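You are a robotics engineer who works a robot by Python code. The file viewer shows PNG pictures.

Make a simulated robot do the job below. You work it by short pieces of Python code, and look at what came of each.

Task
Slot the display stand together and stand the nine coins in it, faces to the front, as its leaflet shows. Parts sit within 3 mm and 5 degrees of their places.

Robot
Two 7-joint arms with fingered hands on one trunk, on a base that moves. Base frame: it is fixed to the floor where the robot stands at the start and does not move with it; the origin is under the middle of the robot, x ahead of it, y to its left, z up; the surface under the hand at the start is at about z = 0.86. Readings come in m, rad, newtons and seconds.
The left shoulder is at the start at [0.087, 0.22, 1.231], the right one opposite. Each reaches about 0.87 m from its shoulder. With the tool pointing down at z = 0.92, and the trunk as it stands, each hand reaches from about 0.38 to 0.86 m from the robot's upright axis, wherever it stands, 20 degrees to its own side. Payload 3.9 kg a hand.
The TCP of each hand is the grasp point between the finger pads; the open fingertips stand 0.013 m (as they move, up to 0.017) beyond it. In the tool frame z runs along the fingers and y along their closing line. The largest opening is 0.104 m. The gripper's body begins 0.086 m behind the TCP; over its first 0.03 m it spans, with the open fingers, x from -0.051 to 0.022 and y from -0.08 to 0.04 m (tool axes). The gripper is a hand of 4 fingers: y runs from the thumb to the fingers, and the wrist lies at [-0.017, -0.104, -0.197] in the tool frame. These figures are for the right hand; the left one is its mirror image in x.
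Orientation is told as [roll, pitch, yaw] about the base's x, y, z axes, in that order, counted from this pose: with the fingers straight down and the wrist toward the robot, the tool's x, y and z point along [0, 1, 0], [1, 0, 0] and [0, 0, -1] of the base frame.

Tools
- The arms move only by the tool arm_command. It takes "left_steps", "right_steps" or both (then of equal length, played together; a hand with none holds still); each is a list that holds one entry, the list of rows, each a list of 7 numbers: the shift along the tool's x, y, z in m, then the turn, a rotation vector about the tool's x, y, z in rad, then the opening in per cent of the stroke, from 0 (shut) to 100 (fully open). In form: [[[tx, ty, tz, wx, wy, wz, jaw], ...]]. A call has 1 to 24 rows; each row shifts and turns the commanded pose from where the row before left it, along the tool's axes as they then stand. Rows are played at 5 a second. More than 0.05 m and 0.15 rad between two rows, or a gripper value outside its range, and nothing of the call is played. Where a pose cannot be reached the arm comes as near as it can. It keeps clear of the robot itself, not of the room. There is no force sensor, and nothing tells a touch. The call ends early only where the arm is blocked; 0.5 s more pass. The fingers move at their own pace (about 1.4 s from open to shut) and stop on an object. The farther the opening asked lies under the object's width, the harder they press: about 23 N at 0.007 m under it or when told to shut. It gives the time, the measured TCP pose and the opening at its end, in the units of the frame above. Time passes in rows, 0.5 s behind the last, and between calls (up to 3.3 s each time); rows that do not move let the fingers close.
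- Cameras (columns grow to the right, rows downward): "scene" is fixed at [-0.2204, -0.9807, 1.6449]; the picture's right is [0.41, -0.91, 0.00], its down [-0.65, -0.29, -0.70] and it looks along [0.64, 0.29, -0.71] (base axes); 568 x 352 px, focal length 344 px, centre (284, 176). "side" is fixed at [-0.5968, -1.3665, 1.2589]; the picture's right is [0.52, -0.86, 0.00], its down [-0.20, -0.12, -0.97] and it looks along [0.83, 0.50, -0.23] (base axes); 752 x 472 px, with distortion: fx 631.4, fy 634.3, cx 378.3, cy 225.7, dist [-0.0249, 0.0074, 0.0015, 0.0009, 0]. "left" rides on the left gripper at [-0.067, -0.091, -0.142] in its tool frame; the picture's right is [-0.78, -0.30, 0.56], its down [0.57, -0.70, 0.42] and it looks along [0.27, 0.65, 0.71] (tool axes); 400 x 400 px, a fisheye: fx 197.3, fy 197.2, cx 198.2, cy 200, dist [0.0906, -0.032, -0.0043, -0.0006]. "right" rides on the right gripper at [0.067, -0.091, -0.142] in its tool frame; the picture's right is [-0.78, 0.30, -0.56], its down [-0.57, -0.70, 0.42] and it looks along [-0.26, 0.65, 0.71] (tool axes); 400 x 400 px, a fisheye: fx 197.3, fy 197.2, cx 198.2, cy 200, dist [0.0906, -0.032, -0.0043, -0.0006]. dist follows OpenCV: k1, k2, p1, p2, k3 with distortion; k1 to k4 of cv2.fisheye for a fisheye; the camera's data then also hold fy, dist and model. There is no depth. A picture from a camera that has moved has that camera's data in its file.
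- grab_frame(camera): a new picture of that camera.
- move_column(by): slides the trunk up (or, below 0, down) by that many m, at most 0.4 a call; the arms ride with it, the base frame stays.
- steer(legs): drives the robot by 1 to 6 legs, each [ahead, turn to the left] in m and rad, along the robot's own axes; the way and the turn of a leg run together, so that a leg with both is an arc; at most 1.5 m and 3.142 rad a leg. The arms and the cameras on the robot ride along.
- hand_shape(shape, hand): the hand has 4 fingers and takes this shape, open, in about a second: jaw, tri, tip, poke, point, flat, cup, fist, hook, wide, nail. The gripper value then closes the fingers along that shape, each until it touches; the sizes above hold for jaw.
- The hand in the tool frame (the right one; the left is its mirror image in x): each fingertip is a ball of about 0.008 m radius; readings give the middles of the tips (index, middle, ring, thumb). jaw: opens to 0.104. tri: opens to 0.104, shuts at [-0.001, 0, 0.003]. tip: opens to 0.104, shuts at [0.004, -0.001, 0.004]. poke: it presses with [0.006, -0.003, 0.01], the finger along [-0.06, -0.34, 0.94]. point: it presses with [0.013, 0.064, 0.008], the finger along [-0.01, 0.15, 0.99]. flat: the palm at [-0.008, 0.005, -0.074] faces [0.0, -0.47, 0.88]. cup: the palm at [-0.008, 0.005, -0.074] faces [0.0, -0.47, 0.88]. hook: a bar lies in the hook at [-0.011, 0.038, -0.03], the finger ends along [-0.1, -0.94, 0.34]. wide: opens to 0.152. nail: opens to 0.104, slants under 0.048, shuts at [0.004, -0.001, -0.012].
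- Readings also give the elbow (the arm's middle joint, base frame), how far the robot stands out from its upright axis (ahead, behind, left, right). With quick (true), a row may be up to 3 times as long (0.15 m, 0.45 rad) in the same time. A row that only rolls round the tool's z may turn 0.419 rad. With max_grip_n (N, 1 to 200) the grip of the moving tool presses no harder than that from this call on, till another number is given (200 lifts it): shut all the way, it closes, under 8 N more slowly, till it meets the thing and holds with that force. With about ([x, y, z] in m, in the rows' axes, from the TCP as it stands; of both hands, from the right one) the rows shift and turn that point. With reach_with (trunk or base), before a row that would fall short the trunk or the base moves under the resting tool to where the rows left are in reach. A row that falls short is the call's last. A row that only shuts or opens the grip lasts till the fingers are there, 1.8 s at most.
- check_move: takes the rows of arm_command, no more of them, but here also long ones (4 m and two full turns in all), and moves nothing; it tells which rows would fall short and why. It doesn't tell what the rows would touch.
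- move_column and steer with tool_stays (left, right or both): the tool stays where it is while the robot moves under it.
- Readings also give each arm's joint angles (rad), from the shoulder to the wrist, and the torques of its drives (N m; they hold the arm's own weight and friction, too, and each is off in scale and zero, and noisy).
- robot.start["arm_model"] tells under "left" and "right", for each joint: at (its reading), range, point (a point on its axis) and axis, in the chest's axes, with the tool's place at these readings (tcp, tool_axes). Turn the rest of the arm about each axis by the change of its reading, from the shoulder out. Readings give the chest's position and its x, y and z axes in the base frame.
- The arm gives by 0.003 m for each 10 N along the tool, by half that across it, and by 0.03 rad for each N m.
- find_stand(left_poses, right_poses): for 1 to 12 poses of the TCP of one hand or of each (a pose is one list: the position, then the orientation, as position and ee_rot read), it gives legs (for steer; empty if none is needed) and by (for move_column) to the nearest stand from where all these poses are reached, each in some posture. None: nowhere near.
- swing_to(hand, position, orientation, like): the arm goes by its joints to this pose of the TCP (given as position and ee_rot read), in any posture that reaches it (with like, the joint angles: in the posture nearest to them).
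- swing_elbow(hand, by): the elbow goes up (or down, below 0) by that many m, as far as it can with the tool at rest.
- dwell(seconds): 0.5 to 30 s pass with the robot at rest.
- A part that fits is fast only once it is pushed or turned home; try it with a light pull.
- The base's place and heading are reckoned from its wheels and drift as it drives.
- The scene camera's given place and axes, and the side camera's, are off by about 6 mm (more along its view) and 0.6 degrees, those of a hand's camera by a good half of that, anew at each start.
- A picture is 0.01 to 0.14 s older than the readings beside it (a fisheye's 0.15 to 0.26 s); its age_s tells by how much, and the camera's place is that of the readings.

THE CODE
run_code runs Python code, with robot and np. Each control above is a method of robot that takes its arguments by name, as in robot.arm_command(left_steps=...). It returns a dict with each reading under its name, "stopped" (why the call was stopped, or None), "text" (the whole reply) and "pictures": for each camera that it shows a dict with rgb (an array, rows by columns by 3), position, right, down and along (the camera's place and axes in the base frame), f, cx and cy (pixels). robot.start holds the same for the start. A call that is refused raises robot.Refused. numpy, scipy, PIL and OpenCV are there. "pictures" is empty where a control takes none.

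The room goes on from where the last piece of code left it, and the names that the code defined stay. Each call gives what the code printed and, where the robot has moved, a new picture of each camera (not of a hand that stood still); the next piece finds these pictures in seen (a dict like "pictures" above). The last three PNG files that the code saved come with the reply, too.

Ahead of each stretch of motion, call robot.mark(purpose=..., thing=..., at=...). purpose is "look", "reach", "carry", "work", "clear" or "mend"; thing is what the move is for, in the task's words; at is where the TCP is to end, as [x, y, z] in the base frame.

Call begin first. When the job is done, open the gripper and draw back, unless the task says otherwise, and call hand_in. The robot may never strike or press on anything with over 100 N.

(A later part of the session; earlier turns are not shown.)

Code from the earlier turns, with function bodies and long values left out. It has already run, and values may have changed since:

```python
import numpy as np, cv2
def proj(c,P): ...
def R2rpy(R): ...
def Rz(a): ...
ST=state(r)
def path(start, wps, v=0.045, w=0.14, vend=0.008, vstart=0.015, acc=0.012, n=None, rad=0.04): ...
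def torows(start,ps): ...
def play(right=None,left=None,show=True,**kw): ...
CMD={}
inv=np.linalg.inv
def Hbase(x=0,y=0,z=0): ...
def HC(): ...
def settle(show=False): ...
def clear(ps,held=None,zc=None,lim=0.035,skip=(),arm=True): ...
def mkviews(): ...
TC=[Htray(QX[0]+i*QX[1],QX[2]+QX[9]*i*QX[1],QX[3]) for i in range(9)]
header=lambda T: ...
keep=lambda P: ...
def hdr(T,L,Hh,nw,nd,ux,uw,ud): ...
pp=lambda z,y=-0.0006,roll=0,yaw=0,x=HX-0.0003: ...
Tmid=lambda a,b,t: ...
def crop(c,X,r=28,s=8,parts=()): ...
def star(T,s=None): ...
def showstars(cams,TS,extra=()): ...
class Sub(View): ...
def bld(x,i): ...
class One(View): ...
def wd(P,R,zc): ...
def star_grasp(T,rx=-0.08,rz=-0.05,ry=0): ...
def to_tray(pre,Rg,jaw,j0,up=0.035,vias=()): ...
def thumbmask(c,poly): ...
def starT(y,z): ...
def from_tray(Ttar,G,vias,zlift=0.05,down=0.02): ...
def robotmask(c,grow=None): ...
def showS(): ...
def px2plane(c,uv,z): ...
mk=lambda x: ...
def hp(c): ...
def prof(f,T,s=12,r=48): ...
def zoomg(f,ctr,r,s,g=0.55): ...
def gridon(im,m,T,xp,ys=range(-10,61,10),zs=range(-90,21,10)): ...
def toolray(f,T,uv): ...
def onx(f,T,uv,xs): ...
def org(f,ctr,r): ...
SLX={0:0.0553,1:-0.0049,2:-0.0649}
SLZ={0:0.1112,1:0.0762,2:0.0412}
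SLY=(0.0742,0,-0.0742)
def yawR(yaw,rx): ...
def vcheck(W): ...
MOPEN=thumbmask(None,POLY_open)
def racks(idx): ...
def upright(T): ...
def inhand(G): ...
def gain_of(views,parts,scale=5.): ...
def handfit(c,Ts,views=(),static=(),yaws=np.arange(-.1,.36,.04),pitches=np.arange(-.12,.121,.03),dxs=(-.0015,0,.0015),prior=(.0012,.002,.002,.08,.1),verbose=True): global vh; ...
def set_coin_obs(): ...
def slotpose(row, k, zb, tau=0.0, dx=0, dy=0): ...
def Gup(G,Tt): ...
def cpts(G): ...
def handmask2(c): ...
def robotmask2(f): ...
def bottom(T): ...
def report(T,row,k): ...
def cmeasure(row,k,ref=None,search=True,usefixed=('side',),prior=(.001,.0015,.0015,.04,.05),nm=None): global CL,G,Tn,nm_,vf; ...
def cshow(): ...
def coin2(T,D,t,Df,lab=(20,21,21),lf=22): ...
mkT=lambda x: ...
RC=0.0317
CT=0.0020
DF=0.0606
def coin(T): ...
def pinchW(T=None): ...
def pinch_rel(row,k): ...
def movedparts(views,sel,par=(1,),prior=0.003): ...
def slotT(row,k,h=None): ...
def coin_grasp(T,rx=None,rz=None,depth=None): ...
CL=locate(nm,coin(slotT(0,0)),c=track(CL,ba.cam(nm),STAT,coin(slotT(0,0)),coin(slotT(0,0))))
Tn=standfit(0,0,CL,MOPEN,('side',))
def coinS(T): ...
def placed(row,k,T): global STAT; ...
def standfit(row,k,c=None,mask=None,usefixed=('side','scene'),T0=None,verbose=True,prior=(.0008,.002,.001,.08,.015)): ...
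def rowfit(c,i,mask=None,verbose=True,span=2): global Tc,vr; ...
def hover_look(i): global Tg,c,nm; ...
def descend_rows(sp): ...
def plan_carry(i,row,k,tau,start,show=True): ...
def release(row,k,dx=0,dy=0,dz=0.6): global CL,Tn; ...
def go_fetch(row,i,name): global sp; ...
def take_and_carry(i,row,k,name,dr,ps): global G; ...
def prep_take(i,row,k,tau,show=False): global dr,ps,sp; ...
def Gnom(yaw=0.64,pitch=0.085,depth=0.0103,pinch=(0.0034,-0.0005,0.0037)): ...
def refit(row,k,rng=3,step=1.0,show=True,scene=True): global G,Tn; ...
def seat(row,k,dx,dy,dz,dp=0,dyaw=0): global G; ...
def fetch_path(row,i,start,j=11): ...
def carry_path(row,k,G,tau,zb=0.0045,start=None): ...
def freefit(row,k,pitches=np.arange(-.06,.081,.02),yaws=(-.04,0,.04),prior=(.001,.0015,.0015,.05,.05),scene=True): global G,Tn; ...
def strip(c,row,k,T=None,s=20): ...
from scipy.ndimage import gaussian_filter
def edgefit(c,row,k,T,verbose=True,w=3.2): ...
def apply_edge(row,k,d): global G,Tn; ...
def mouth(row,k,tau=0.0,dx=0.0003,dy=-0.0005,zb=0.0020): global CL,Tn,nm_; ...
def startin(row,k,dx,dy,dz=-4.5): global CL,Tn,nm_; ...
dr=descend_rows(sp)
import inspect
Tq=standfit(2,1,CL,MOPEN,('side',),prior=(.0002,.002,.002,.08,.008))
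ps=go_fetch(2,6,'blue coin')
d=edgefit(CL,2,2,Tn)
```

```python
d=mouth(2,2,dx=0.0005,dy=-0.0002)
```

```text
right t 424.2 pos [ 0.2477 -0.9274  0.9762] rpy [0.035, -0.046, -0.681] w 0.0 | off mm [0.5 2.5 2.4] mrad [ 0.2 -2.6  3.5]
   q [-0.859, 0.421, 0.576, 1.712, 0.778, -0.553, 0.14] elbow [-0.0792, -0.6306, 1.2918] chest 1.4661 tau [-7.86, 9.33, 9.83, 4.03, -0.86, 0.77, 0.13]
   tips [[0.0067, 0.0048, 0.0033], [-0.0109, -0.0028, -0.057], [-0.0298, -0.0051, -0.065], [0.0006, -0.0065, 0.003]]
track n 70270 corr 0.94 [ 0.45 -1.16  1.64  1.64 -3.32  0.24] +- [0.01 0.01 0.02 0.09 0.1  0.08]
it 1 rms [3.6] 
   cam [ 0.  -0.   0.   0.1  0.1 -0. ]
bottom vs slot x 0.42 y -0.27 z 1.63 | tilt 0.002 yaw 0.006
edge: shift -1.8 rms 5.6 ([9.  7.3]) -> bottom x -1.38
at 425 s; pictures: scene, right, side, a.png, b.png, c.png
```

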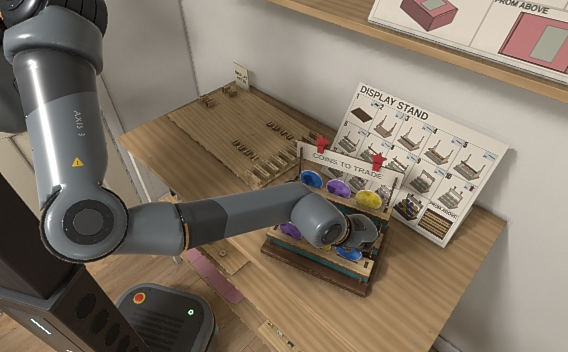

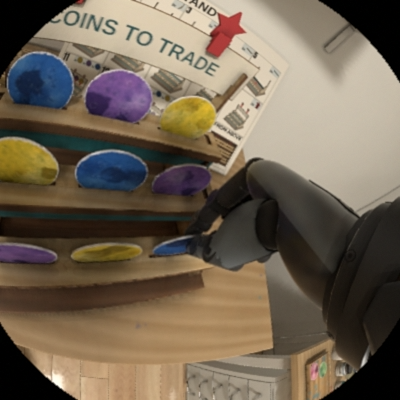

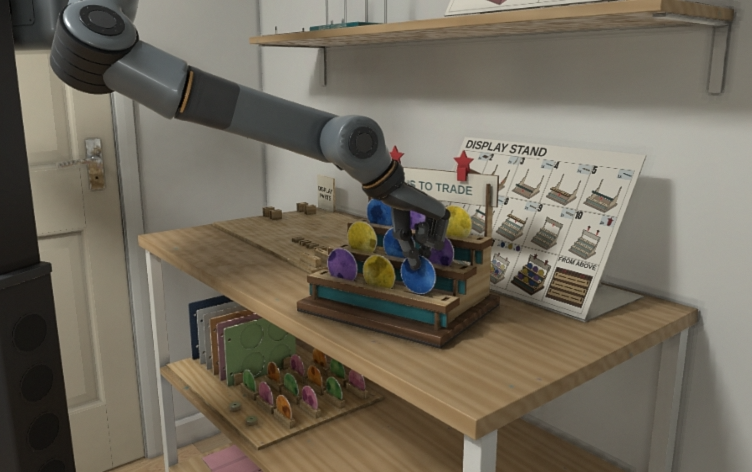

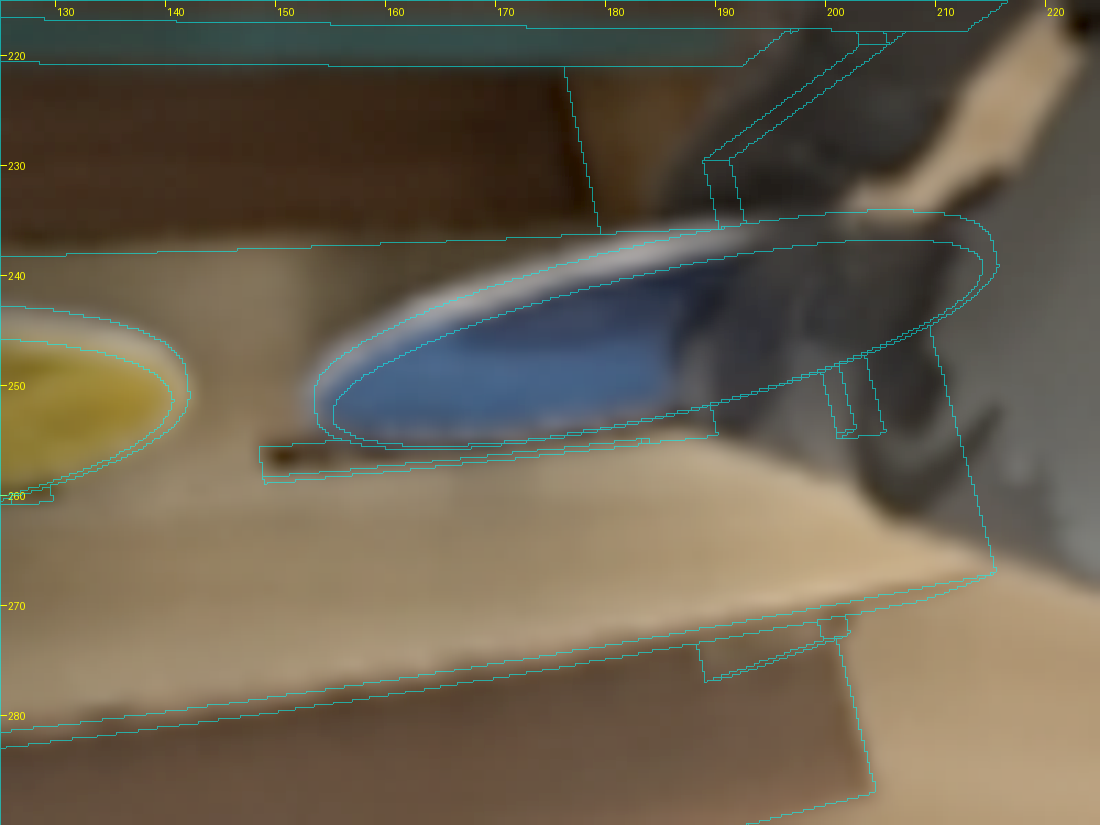

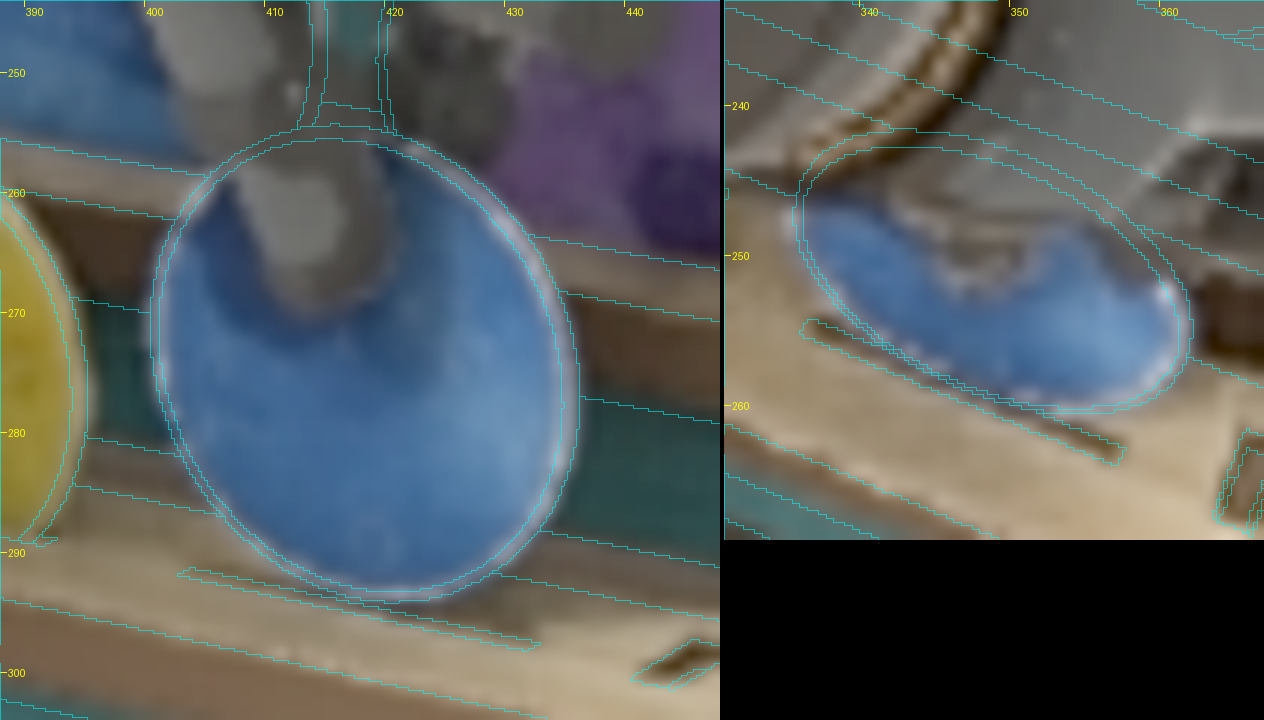

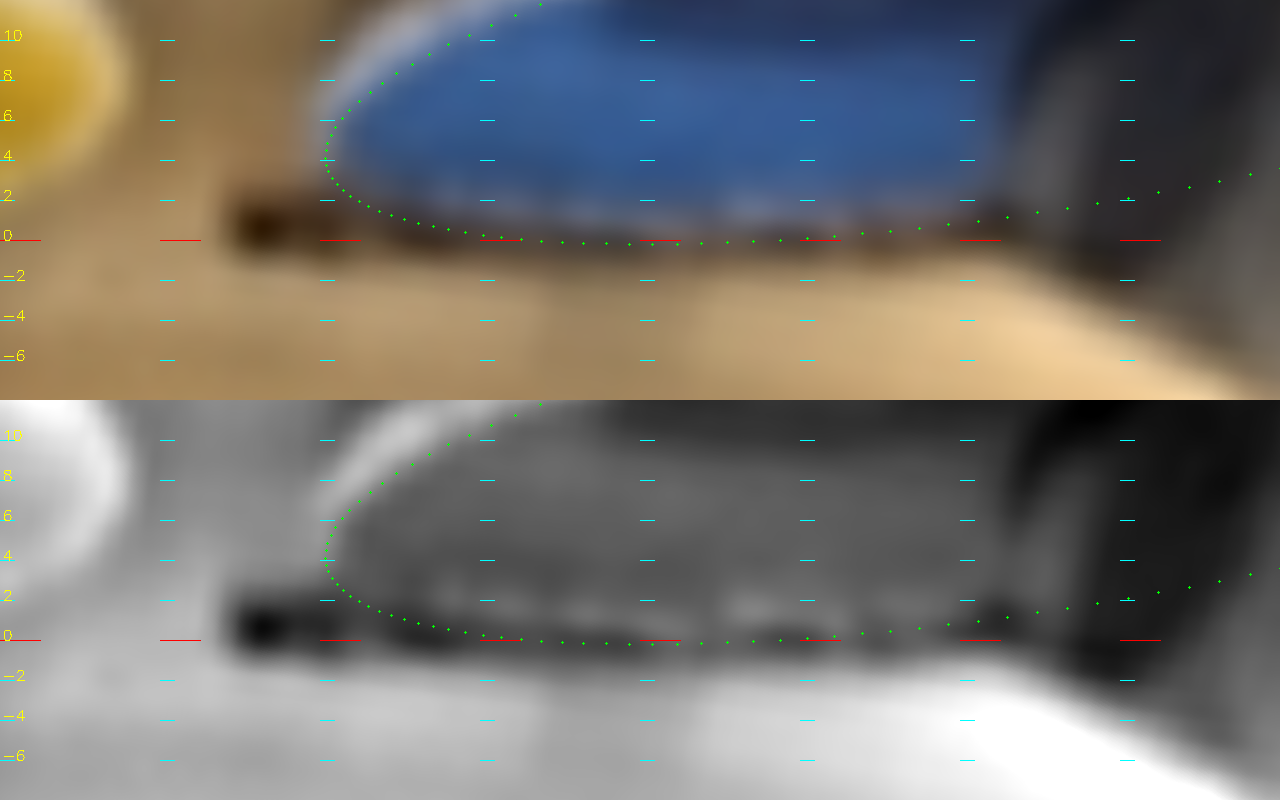

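```python
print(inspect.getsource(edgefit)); print(CT,DF)
xs,ys,im=strip(CL,2,2,Tn)
import matplotlib
```

```text
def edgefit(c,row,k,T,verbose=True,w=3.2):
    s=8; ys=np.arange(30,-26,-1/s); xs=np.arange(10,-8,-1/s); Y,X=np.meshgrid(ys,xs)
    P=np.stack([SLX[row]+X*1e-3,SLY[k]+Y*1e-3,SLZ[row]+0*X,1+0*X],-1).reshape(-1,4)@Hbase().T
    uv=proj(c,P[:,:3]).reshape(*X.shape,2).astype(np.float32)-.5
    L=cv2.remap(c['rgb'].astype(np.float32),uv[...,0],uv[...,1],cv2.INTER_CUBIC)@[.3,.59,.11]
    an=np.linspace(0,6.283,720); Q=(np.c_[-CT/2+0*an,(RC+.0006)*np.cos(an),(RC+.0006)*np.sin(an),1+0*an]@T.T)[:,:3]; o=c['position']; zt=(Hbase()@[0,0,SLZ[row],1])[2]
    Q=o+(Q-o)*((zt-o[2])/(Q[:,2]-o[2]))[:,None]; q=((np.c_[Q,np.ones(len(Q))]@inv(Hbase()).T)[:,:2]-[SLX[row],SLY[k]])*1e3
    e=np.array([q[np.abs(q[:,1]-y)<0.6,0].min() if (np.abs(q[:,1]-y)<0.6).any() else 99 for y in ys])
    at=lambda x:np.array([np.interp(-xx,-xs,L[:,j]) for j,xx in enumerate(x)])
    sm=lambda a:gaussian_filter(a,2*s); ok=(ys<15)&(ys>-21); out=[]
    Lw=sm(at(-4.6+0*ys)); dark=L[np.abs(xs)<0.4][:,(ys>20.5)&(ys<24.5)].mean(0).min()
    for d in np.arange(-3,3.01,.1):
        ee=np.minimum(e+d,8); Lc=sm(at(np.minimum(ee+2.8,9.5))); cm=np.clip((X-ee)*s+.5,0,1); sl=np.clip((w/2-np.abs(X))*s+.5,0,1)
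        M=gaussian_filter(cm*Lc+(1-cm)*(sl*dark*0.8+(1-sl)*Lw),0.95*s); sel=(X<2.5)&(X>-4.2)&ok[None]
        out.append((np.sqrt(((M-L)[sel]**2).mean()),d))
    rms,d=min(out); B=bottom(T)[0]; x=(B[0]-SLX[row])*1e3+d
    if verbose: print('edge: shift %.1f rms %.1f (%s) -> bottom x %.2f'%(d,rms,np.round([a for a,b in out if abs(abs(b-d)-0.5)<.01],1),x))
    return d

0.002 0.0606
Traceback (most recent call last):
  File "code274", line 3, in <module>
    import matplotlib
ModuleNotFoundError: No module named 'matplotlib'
at 425 s; pictures: c.png
```

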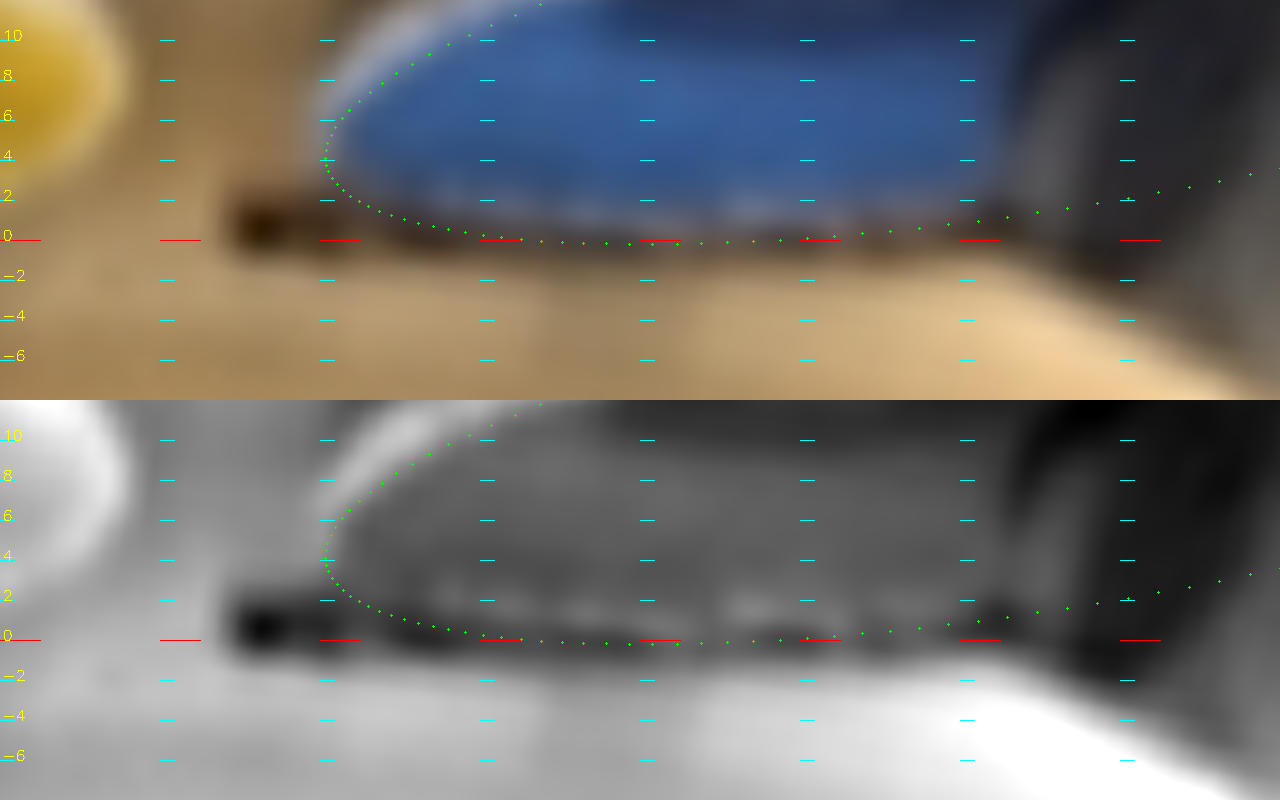

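```python
def edgefit2(c,row,k,T,w=3.2):
    s=8; ys=np.arange(30,-26,-1/s); xs=np.arange(10,-8,-1/s); Y,X=np.meshgrid(ys,xs)
    P=np.stack([SLX[row]+X*1e-3,SLY[k]+Y*1e-3,SLZ[row]+0*X,1+0*X],-1).reshape(-1,4)@Hbase().T
    uv=proj(c,P[:,:3]).reshape(*X.shape,2).astype(np.float32)-.5
    I=cv2.remap(c['rgb'].astype(np.float32),uv[...,0],uv[...,1],cv2.INTER_CUBIC); L=I@[.3,.59,.11]
    def edge(r):
        an=np.linspace(0,6.283,720); Q=(np.c_[-CT/2+0*an,r*np.cos(an),r*np.sin(an),1+0*an]@T.T)[:,:3]; o=c['position']; zt=(Hbase()@[0,0,SLZ[row],1])[2]
        Q=o+(Q-o)*((zt-o[2])/(Q[:,2]-o[2]))[:,None]; q=((np.c_[Q,np.ones(len(Q))]@inv(Hbase()).T)[:,:2]-[SLX[row],SLY[k]])*1e3
        return np.array([q[np.abs(q[:,1]-y)<0.6,0].min() if (np.abs(q[:,1]-y)<0.6).any() else 99 for y in ys])
    e=edge(RC+.0003); e2=edge(DF/2)
    at=lambda x:np.array([np.interp(-xx,-xs,L[:,j]) for j,xx in enumerate(x)])
    sm=lambda a:gaussian_filter(a,2*s); ok=(ys<15)&(ys>-19); out=[]
    Lw=sm(at(-4.0+0*ys)); dark=L[np.abs(xs-.5)<0.6][:,(ys>20.5)&(ys<24.5)].mean(0).min()
    for x0 in np.arange(0,1.21,.1):
      sl=np.clip((w/2-np.abs(X-x0))*s+.5,0,1)
      for d in np.arange(-2,2.01,.1):
        ee=np.minimum(e+d,8); Lc=sm(at(np.minimum(ee+3.5,9.5))); cm=np.clip((X-ee)*s+.5,0,1); cm2=np.clip((X-np.minimum(e2+d,8))*s+.5,0,1)
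        M=gaussian_filter(cm2*Lc+(cm-cm2)*125+(1-cm)*(sl*dark*0.8+(1-sl)*Lw),0.95*s); sel=(X<3.5)&(X>-4.2)&ok[None]
        out.append((np.sqrt(((M-L)[sel]**2).mean()),x0,d))
    out.sort(); print(np.round(out[:6],2))
    j=(ys<6)&(ys>-8); print('x  L  B-R'); 
    for i in range(0,len(xs),4):
        if -3.1<xs[i]<5.1: print(xs[i],round(L[i,j].mean()),round((I[i,j,2]-I[i,j,0]).mean()), '| end', round(L[i,(ys>22)&(ys<24.5)].mean()))
    print('model edge',e[j].mean(),e2[j].mean())
edgefit2(CL,2,2,Tn)
```

```text
[[5.28 0.5  0.4 ]
 [5.31 0.5  0.3 ]
 [5.36 0.4  0.2 ]
 [5.38 0.4  0.3 ]
 [5.39 0.5  0.5 ]
 [5.47 0.4  0.1 ]]
x  L  B-R
5.0 57 61 | end 79
4.5 56 59 | end 79
4.0 55 57 | end 79
3.5 54 53 | end 76
3.0 55 48 | end 71
2.5 57 41 | end 60
2.0 60 33 | end 50
1.5 63 23 | end 37
1.0 63 12 | end 26
0.5 58 1 | end 24
0.0 53 -9 | end 32
-0.5 54 -17 | end 49
-1.0 61 -24 | end 69
-1.5 71 -30 | end 87
-2.0 81 -34 | end 99
-2.5 88 -37 | end 100
-3.0 93 -39 | end 101
model edge -0.24126606487060145 0.13546398154420775
at 425 s; pictures: none, as the robot has not moved
```

```python
apply_edge(2,2,0.3)
startin(2,2,-0.35,-0.1)
```

```text
bottom vs slot x 0.72 y -0.27 z 1.63 | tilt 0.008 yaw 0.006
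right t 425.6 pos [ 0.245  -0.9276  0.9685] rpy [0.035, -0.048, -0.68] w 0.0 | off mm [-1.9  2.4  0.8] mrad [-1.1 -4.2  4.5]
   q [-0.85, 0.419, 0.567, 1.693, 0.78, -0.541, 0.129] elbow [-0.0735, -0.6285, 1.2895] chest 1.4661 tau [-7.32, 9.5, 9.59, 3.98, -0.77, 0.76, 0.13]
   tips [[0.0064, 0.0044, 0.0042], [-0.0109, -0.0028, -0.057], [-0.0298, -0.0051, -0.065], [0.0006, -0.0065, 0.003]]
dtau [-0.91  0.59 -0.02  0.18  0.01 -0.02 -0.01]
track n 70146 corr 0.90 [-1.66 -1.8   2.18  0.44 -3.76 -0.4 ] +- [0.02 0.01 0.02 0.09 0.11 0.08]
it 2 rms [3.7] 
   cam [ 0.  -0.1  0.2  0.1 -0.6 -0.4]
pred bottom vs slot x 0.12 y -0.64 z -5.16 | tilt 0.008 yaw 0.007
coarse [0. 0. 0. 0. 0.]
it 4 rms [3.7, 4.4] 0.38(0.12) 0.71(0.11) -0.05(0.22) -3.18(3.84) -19.04(4.98)
bottom vs slot x 0.66 y 0.06 z -5.20 | tilt 0.011 yaw -0.013
normal in tool [0.573 0.818 0.048] yaw 0.611 pitch 0.048 pinch in coin [-0.1  0.3 18.9]
at 426 s; pictures: scene, right, side, a.png, b.png
```

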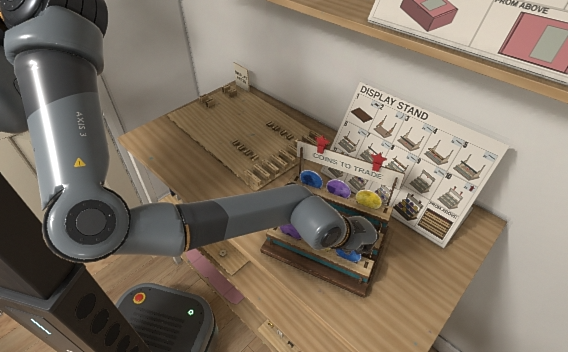

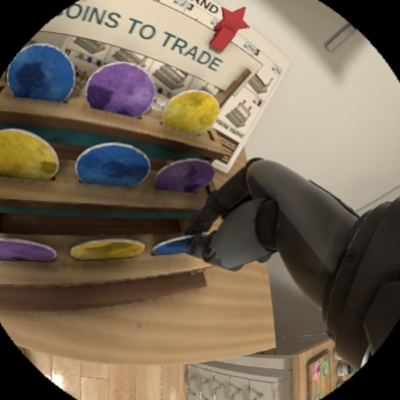

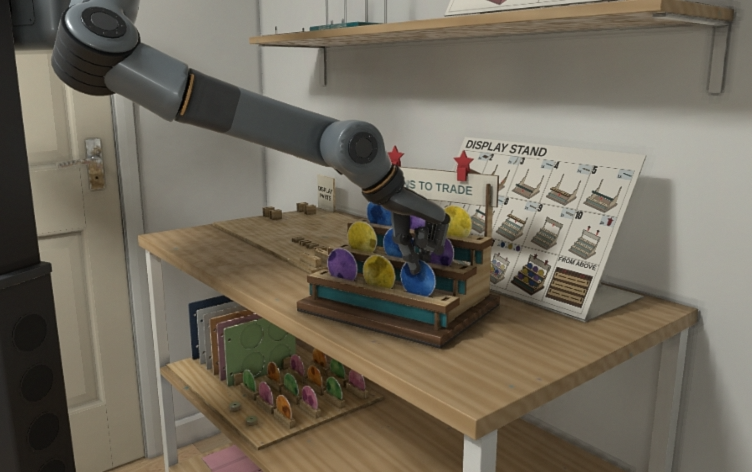

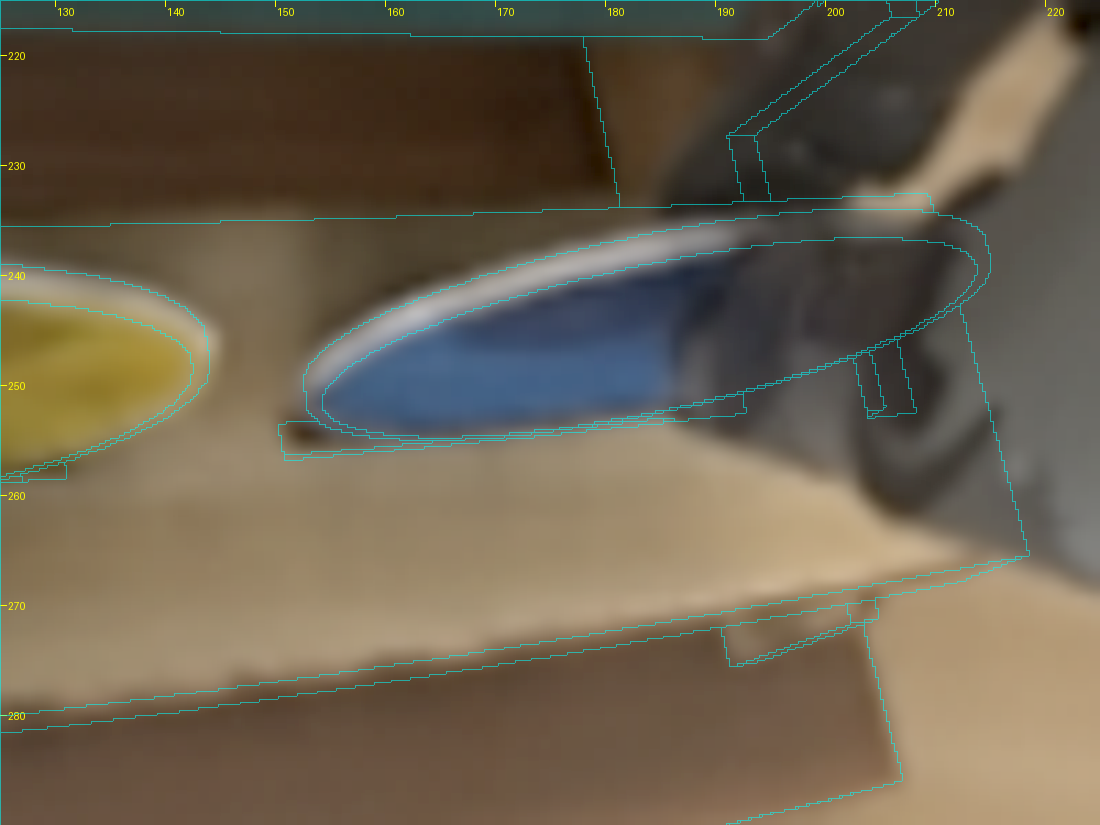

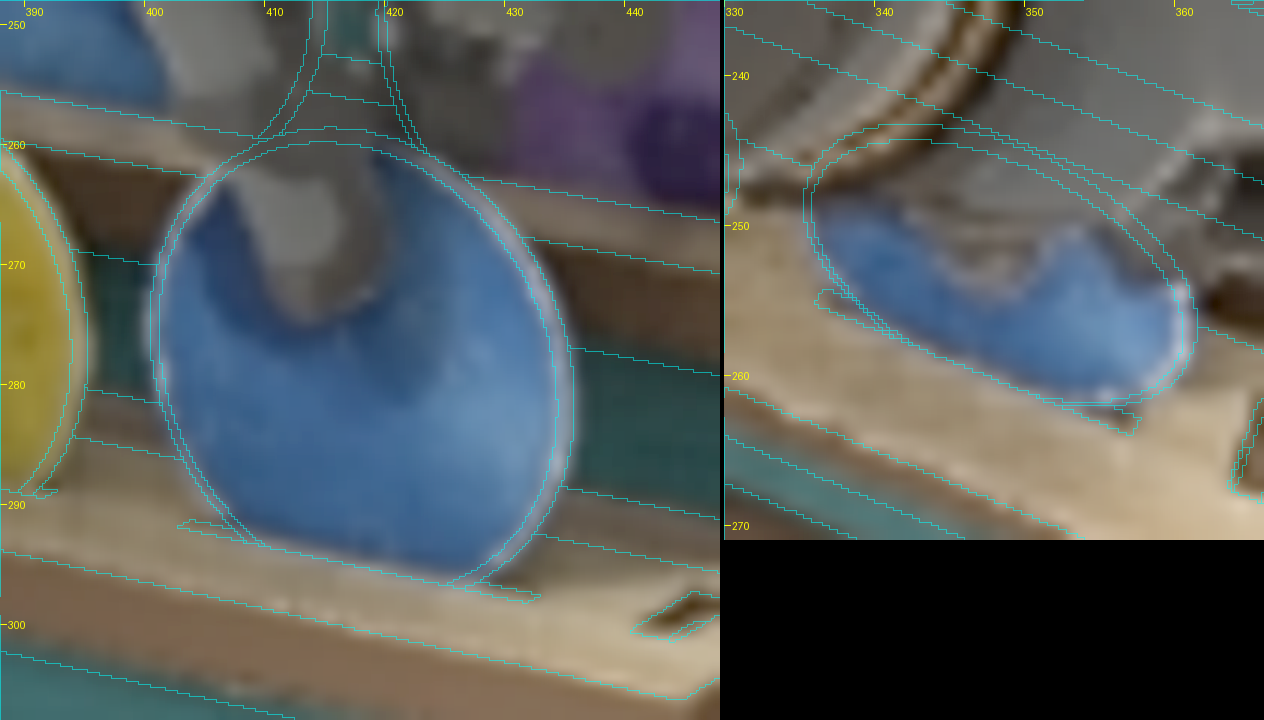

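```python
t0=np.array(ST['right_joint torques'])
seat(2,2,-0.1,-0.2,-6.9)
print('dtau',np.round(np.array(ST['right_joint torques'])-t0,2))
```

```text
right t 426.8 pos [ 0.2458 -0.9282  0.9641] rpy [0.035, -0.05, -0.68] w 0.0 | off mm [-1.   2.   3.3] mrad [-2.3 -5.7  4.5]
   q [-0.84, 0.419, 0.562, 1.674, 0.78, -0.529, 0.122] elbow [-0.0704, -0.6278, 1.2853] chest 1.4641 tau [-7.91, 8.8, 8.42, 3.55, -0.77, 0.44, 0.14]
   tips [[0.0064, 0.0044, 0.0042], [-0.0109, -0.0028, -0.057], [-0.0298, -0.0051, -0.065], [0.0006, -0.0065, 0.003]]
track n 71001 corr 0.92 [-0.35 -2.23  2.36  1.91 -2.84 -3.22] +- [0.01 0.01 0.02 0.09 0.1  0.08]
it 1 rms [3.6] 
   cam [ 0.  -0.   0.  -0.1 -0.2 -0.3]
pred bottom vs slot x 0.44 y 0.08 z -10.66 | tilt 0.004 yaw -0.012
coarse [0. 0. 0. 0. 0.]
it 2 rms [3.6, 4.7] -0.05(0.14) -0.24(0.13) 0.30(0.23) -2.49(4.99) -5.19(5.83)
bottom vs slot x 0.51 y -0.16 z -10.37 | tilt 0.006 yaw -0.017
normal in tool [0.569 0.821 0.053] yaw 0.606 pitch 0.053 pinch in coin [-0.1  0.6 18.6]
dtau [-0.38 -1.02 -1.04 -0.24  0.09 -0.23 -0.02]
at 427 s; pictures: scene, right, side, a.png, b.png
```

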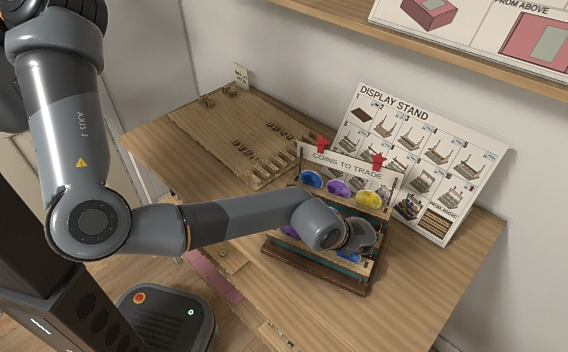

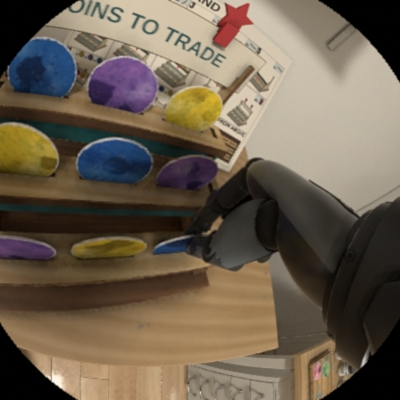

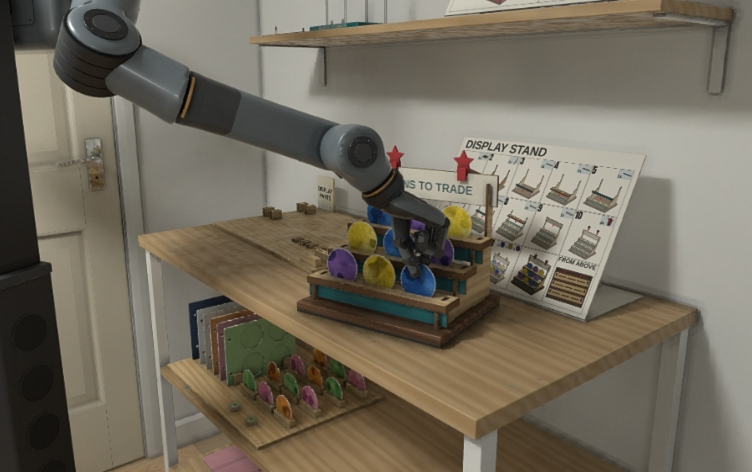

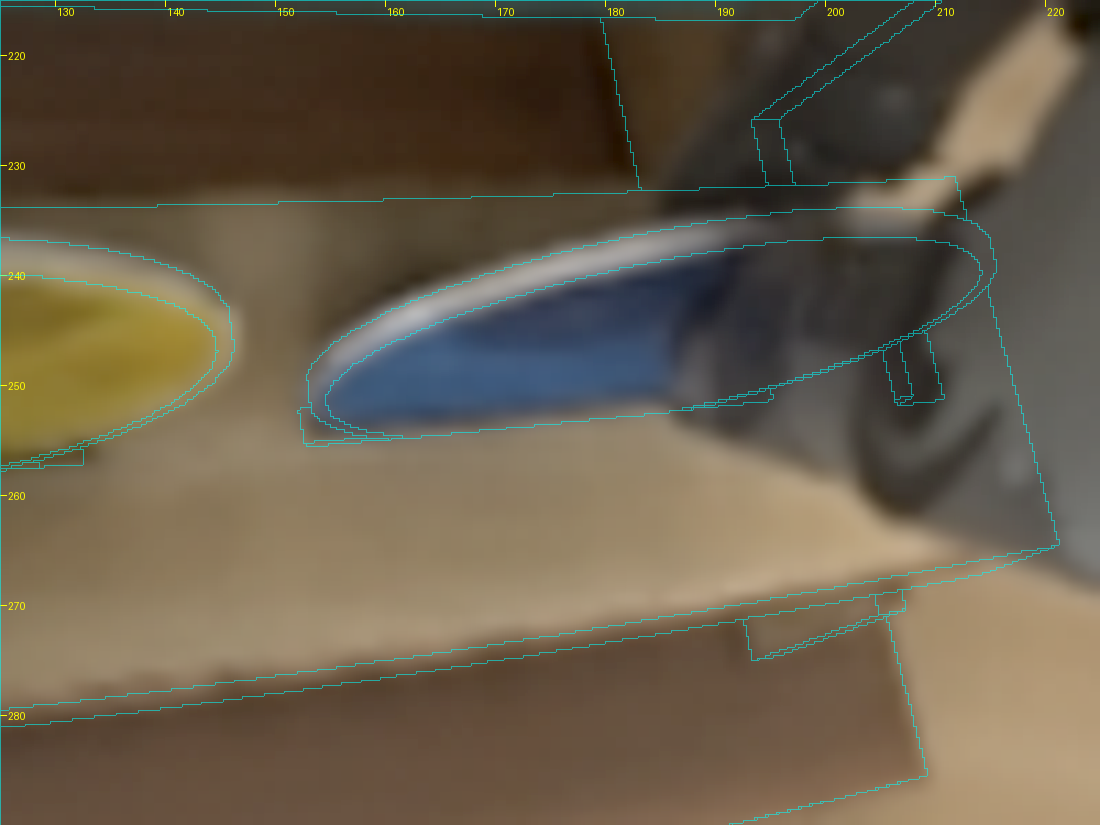

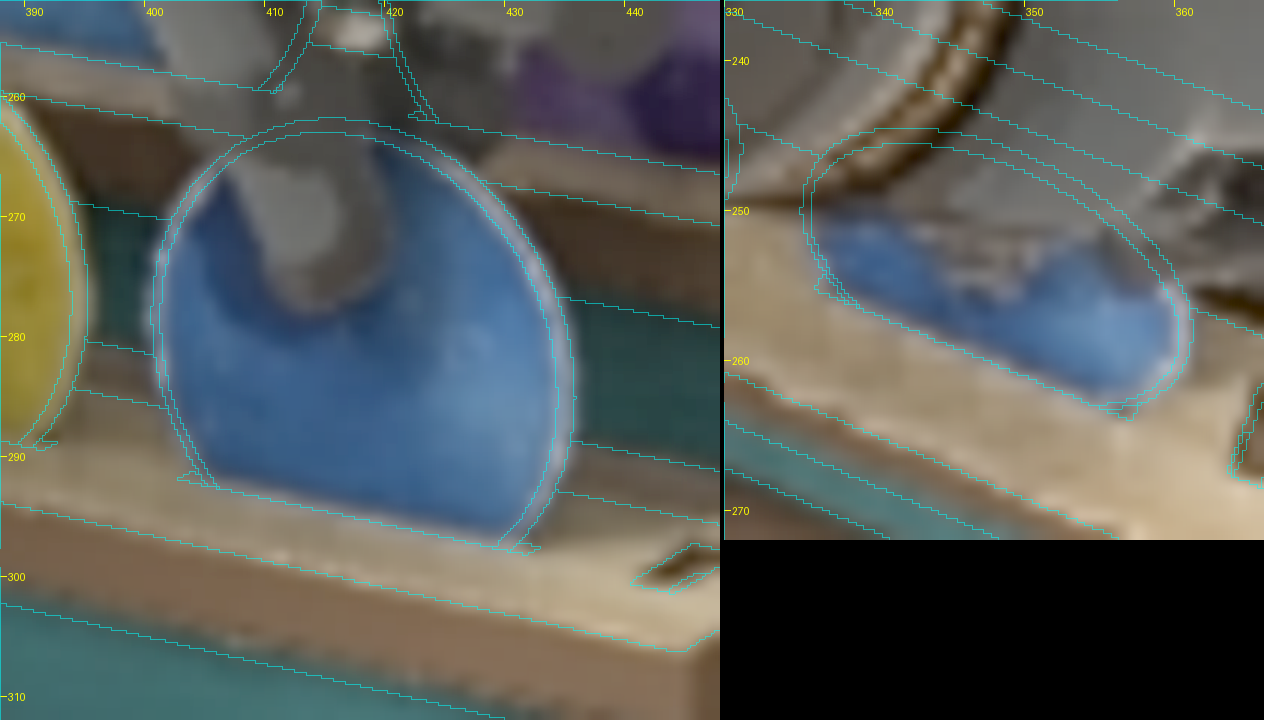

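```python
robot.mark(purpose='clear',thing='blue coin',at=list(map(float,CMD['right'][0])))
release(2,2,dz=0)
Tq=standfit(2,2,CL,MOPEN,('side',),prior=(.0004,.002,.002,.08,.008))
```

```text
right t 428.9 pos [ 0.2445 -0.9284  0.9634] rpy [0.035, -0.048, -0.68] w 0.0125 | off mm [-2.3  1.8  2.6] mrad [-1.1 -4.2  4.5]
   q [-0.84, 0.419, 0.56, 1.674, 0.778, -0.529, 0.122] elbow [-0.0698, -0.6277, 1.288] chest 1.4641 tau [-7.66, 9.23, 9.6, 3.99, -0.81, 0.73, 0.17]
   tips [[0.008, 0.0118, 0.0038], [-0.0107, -0.0046, -0.0463], [-0.0296, -0.0066, -0.0548], [0.0005, -0.014, 0.0023]]
track n 71782 corr 0.98 [ 0.2  -1.81  2.55  1.48 -2.42 -1.69] +- [0.01 0.01 0.02 0.08 0.1  0.07]
it 2 rms [3.6] 
   cam [-0.  -0.   0.1  0.6 -0.   0.1]
it 4 rms [3.9, 4.6] 0.66(0.30) 0.55(0.15) 1.24(0.23) 5.65(5.96) -4.24(6.10)
coin 2 2 centre off mm [0.81 0.55 1.24] bottom vs slot x 0.63 y 0.55 z -10.76 | tilt -0.006 yaw -0.004
it 5 rms [3.9, 4.6] 0.33(0.25) 0.51(0.13) 1.24(0.22) 12.49(5.36) -4.97(4.71)
coin 2 2 centre off mm [0.65 0.51 1.24] bottom vs slot x 0.26 y 0.52 z -10.76 | tilt -0.012 yaw -0.005
at 429 s; pictures: scene, right, side, a.png, b.png
```

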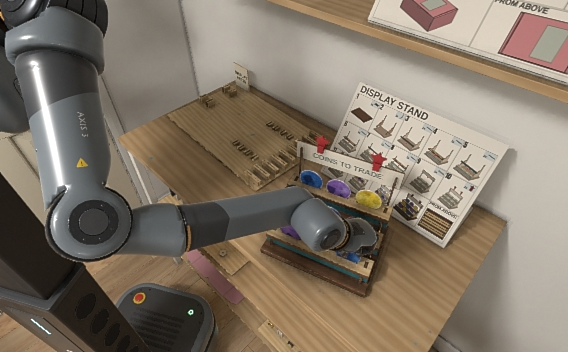

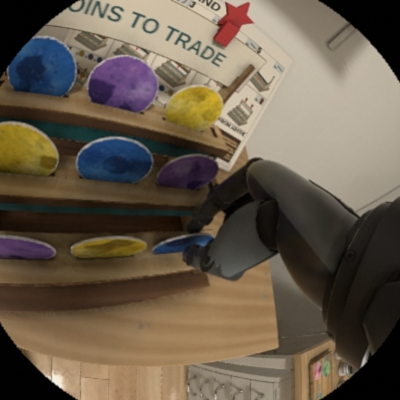

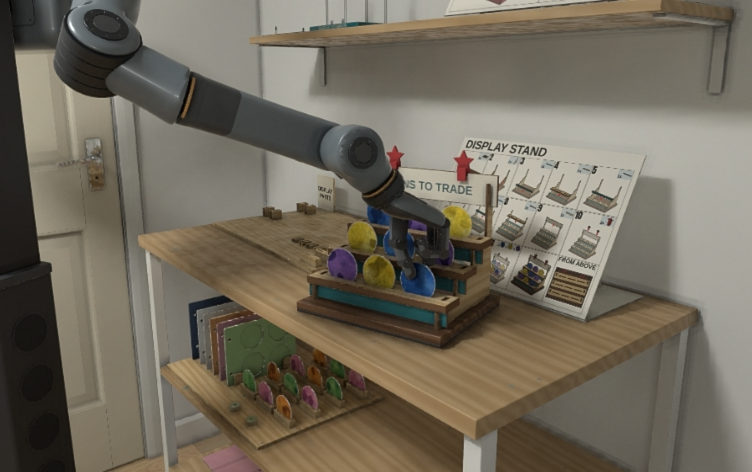

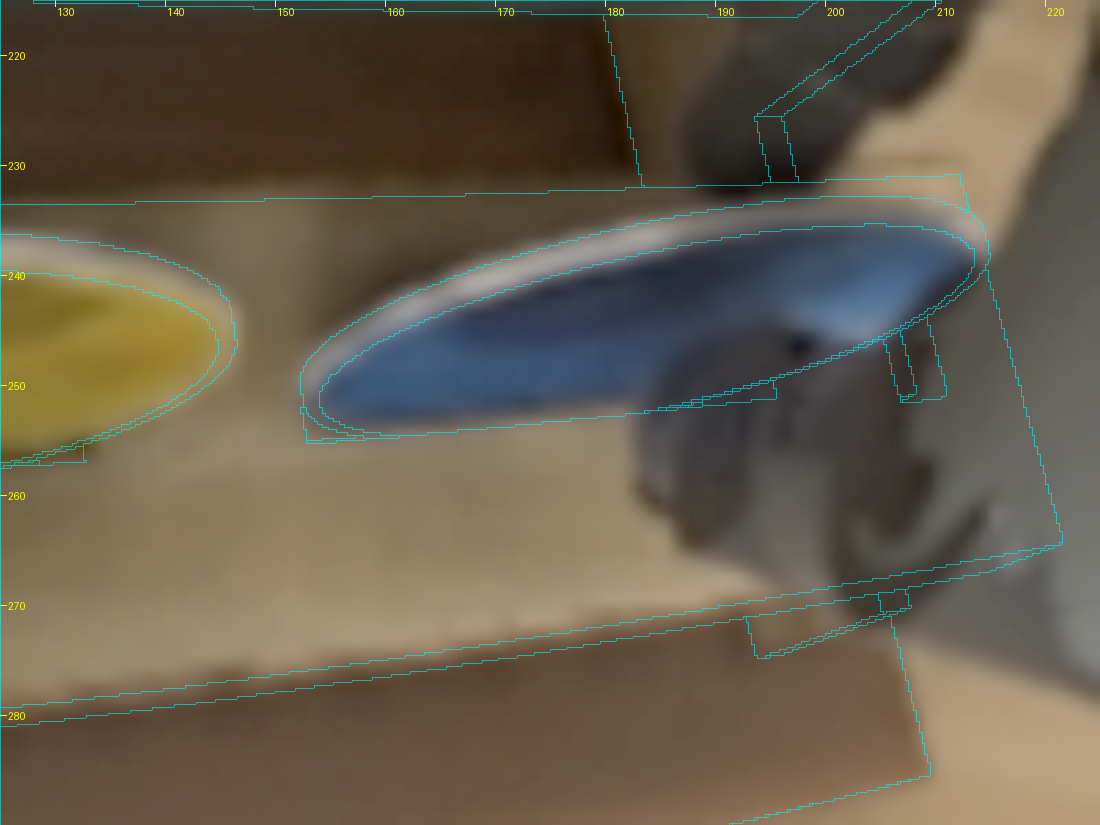

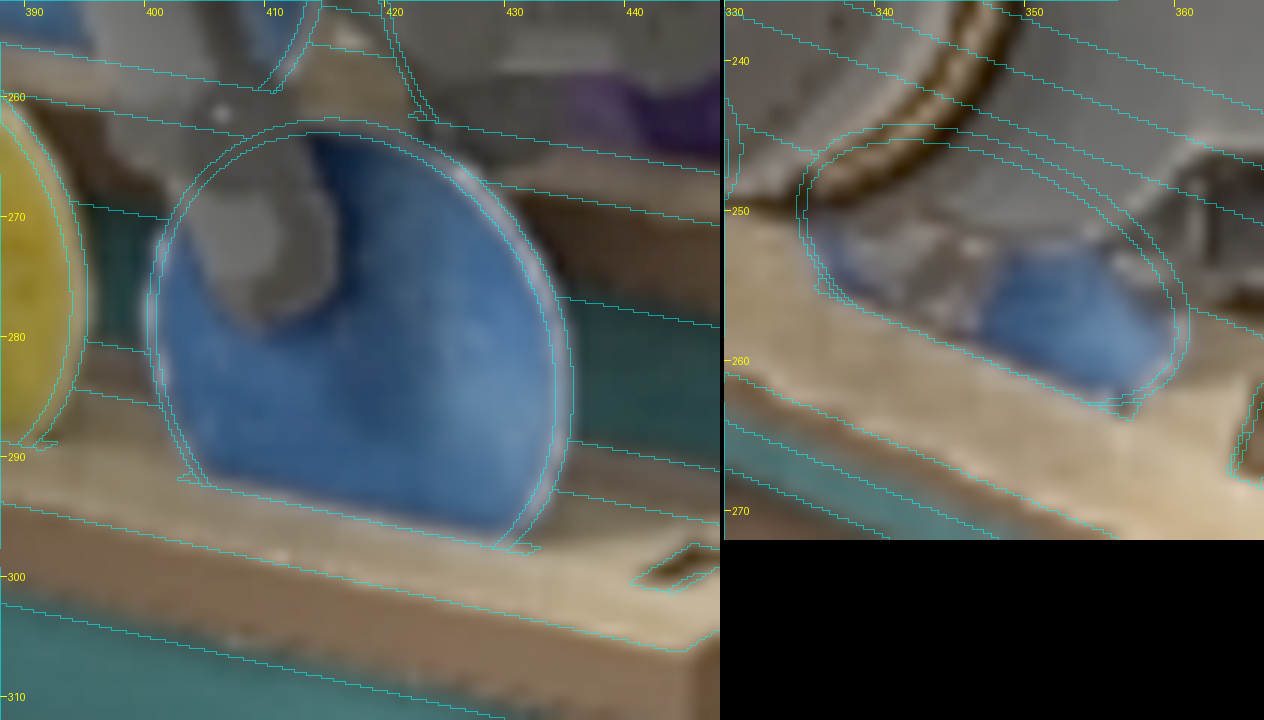

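```python
placed(2,2,Tq)
P0,R0_,_=CMD['right']; B=Hbase()[:3,:3]
Pend=np.array([0.15,-0.76,1.075]); Rend=Rz(-0.2)@R0_
W=[(P0+B@[-0.001,0,0.036],R0_,11,0.02,0.012),(P0+np.array([-0.04,0.035,0.075]),Rz(-0.04)@R0_,30,None,0.04),(Pend,Rend,100)]
ps=path(CMD['right'],W)
for p in ps: print(np.round(p[0],3),np.round(R2rpy(p[1]),2),round(p[2]),round(wd(p[0],p[1],1.4656),3))
C0=CMD['right']; CMD['right']=ps[1]
try: clear(ps[2:],lim=0.04)
finally: CMD['right']=C0
print(robot.check_move(right_steps=[torows(CMD['right'],ps)])['text'][:200])
print({k:ST[k] for k in ST if k.startswith('left') and k!='left_pictures'})
```

```text
[ 0.246 -0.93   0.978] [ 0.03 -0.04 -0.68] 11 0.497
[ 0.243 -0.928  0.997] [ 0.03 -0.04 -0.69] 12 0.483
[ 0.227 -0.913  1.016] [ 0.03 -0.04 -0.7 ] 20 0.459
[ 0.206 -0.888  1.035] [ 0.03 -0.04 -0.73] 33 0.425
[ 0.189 -0.854  1.048] [ 0.03 -0.04 -0.77] 51 0.387
[ 0.175 -0.818  1.058] [ 0.03 -0.04 -0.82] 70 0.351
[ 0.163 -0.79   1.066] [ 0.03 -0.04 -0.85] 84 0.324
[ 0.155 -0.771  1.072] [ 0.03 -0.04 -0.87] 94 0.306
[ 0.15  -0.76   1.075] [ 0.03 -0.04 -0.88] 100 0.296
rows 7 near: {'hand/coinS21': (39, 1), 'hand/coinS22': (21, 1)}
   min wrist-shoulder 0.295 max 0.474
right hand would fall short: row 7, 8, 9 (row 7: the arm would meet the robot's body; short by 0.02 m and 0.017 rad; another posture of the arm reaches the last pose; with reach_with the robot looks f
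{'left_position': [0.4406, 0.0588, 1.3531], 'left_ee_rot': [0.0, -0.003, -0.522], 'left_width': 0.1035, 'left_shape': 'jaw', 'left_fingertips': [[-0.0121, 0.0592, 0.003], [0.0112, 0.0604, 0.0033], [0.0357, 0.0604, 0.0], [0.0006, -0.0602, 0.0009]], 'left_joint angles': [0.222, 0.991, 0.246, 2.342, 1.381, -1.646, 0.077], 'left_joint torques': [11.35, 7.29, 7.89, 0.69, -0.48, 0.99, 0.17], 'left_elbow': [0.0962, 0.2031, 1.3247]}
at 429 s; pictures: scene, side
```

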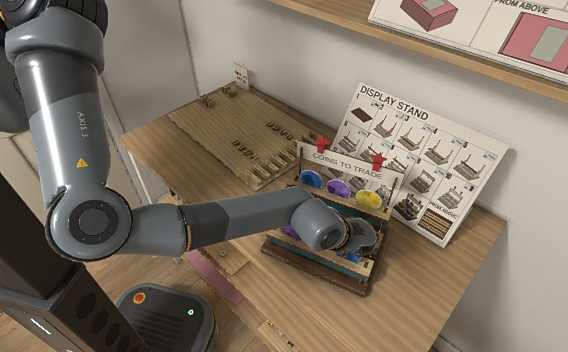

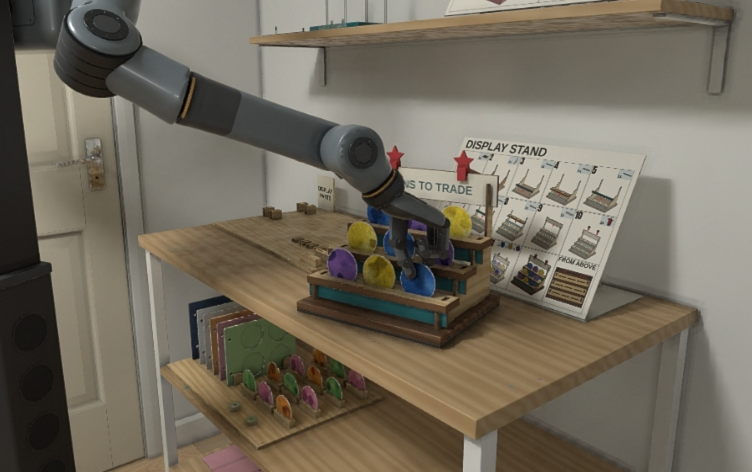

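```python
for Pend,a in [((0.10,-0.80,1.03),-0.1),((0.10,-0.78,1.02),-0.1),((0.08,-0.80,1.03),-0.1),((0.10,-0.80,1.03),0.0),((0.12,-0.80,1.04),-0.1)]:
    Pend=np.array(Pend); Rend=Rz(a)@R0_
    W=[(P0+B@[-0.001,0,0.036],R0_,11,0.02,0.012),(P0+np.array([-0.045,0.025,0.062]),Rz(a*0.2)@R0_,25,None,0.04),(Pend,Rend,100)]
    ps=path(CMD['right'],W)
    print(Pend,a,round(min(wd(p[0],p[1],1.4656) for p in ps),3),len(ps),robot.check_move(right_steps=[torows(CMD['right'],ps)])['text'][:100])
```

```text
[ 0.1  -0.8   1.03] -0.1 0.375 8 right hand would fall short: row 7, 8 (row 7: the arm would meet the robot's body; short by 0.025 m 
[ 0.1  -0.78  1.02] -0.1 0.369 9 right hand would fall short: row 7, 8, 9 (row 7: the arm would meet the robot's body; short by 0.017
[ 0.08 -0.8   1.03] -0.1 0.382 9 right hand would fall short: row 7, 8, 9 (row 7: the arm would meet the robot's body; short by 0.015
[ 0.1  -0.8   1.03] 0.0 0.384 8 right hand would fall short: row 7, 8 (row 7: the arm would meet the robot's body; short by 0.02 m a
[ 0.12 -0.8   1.04] -0.1 0.363 8 right hand would fall short: row 7, 8 (row 7: the arm would meet the robot's body; short by 0.016 m
at 429 s; pictures: scene, side
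```

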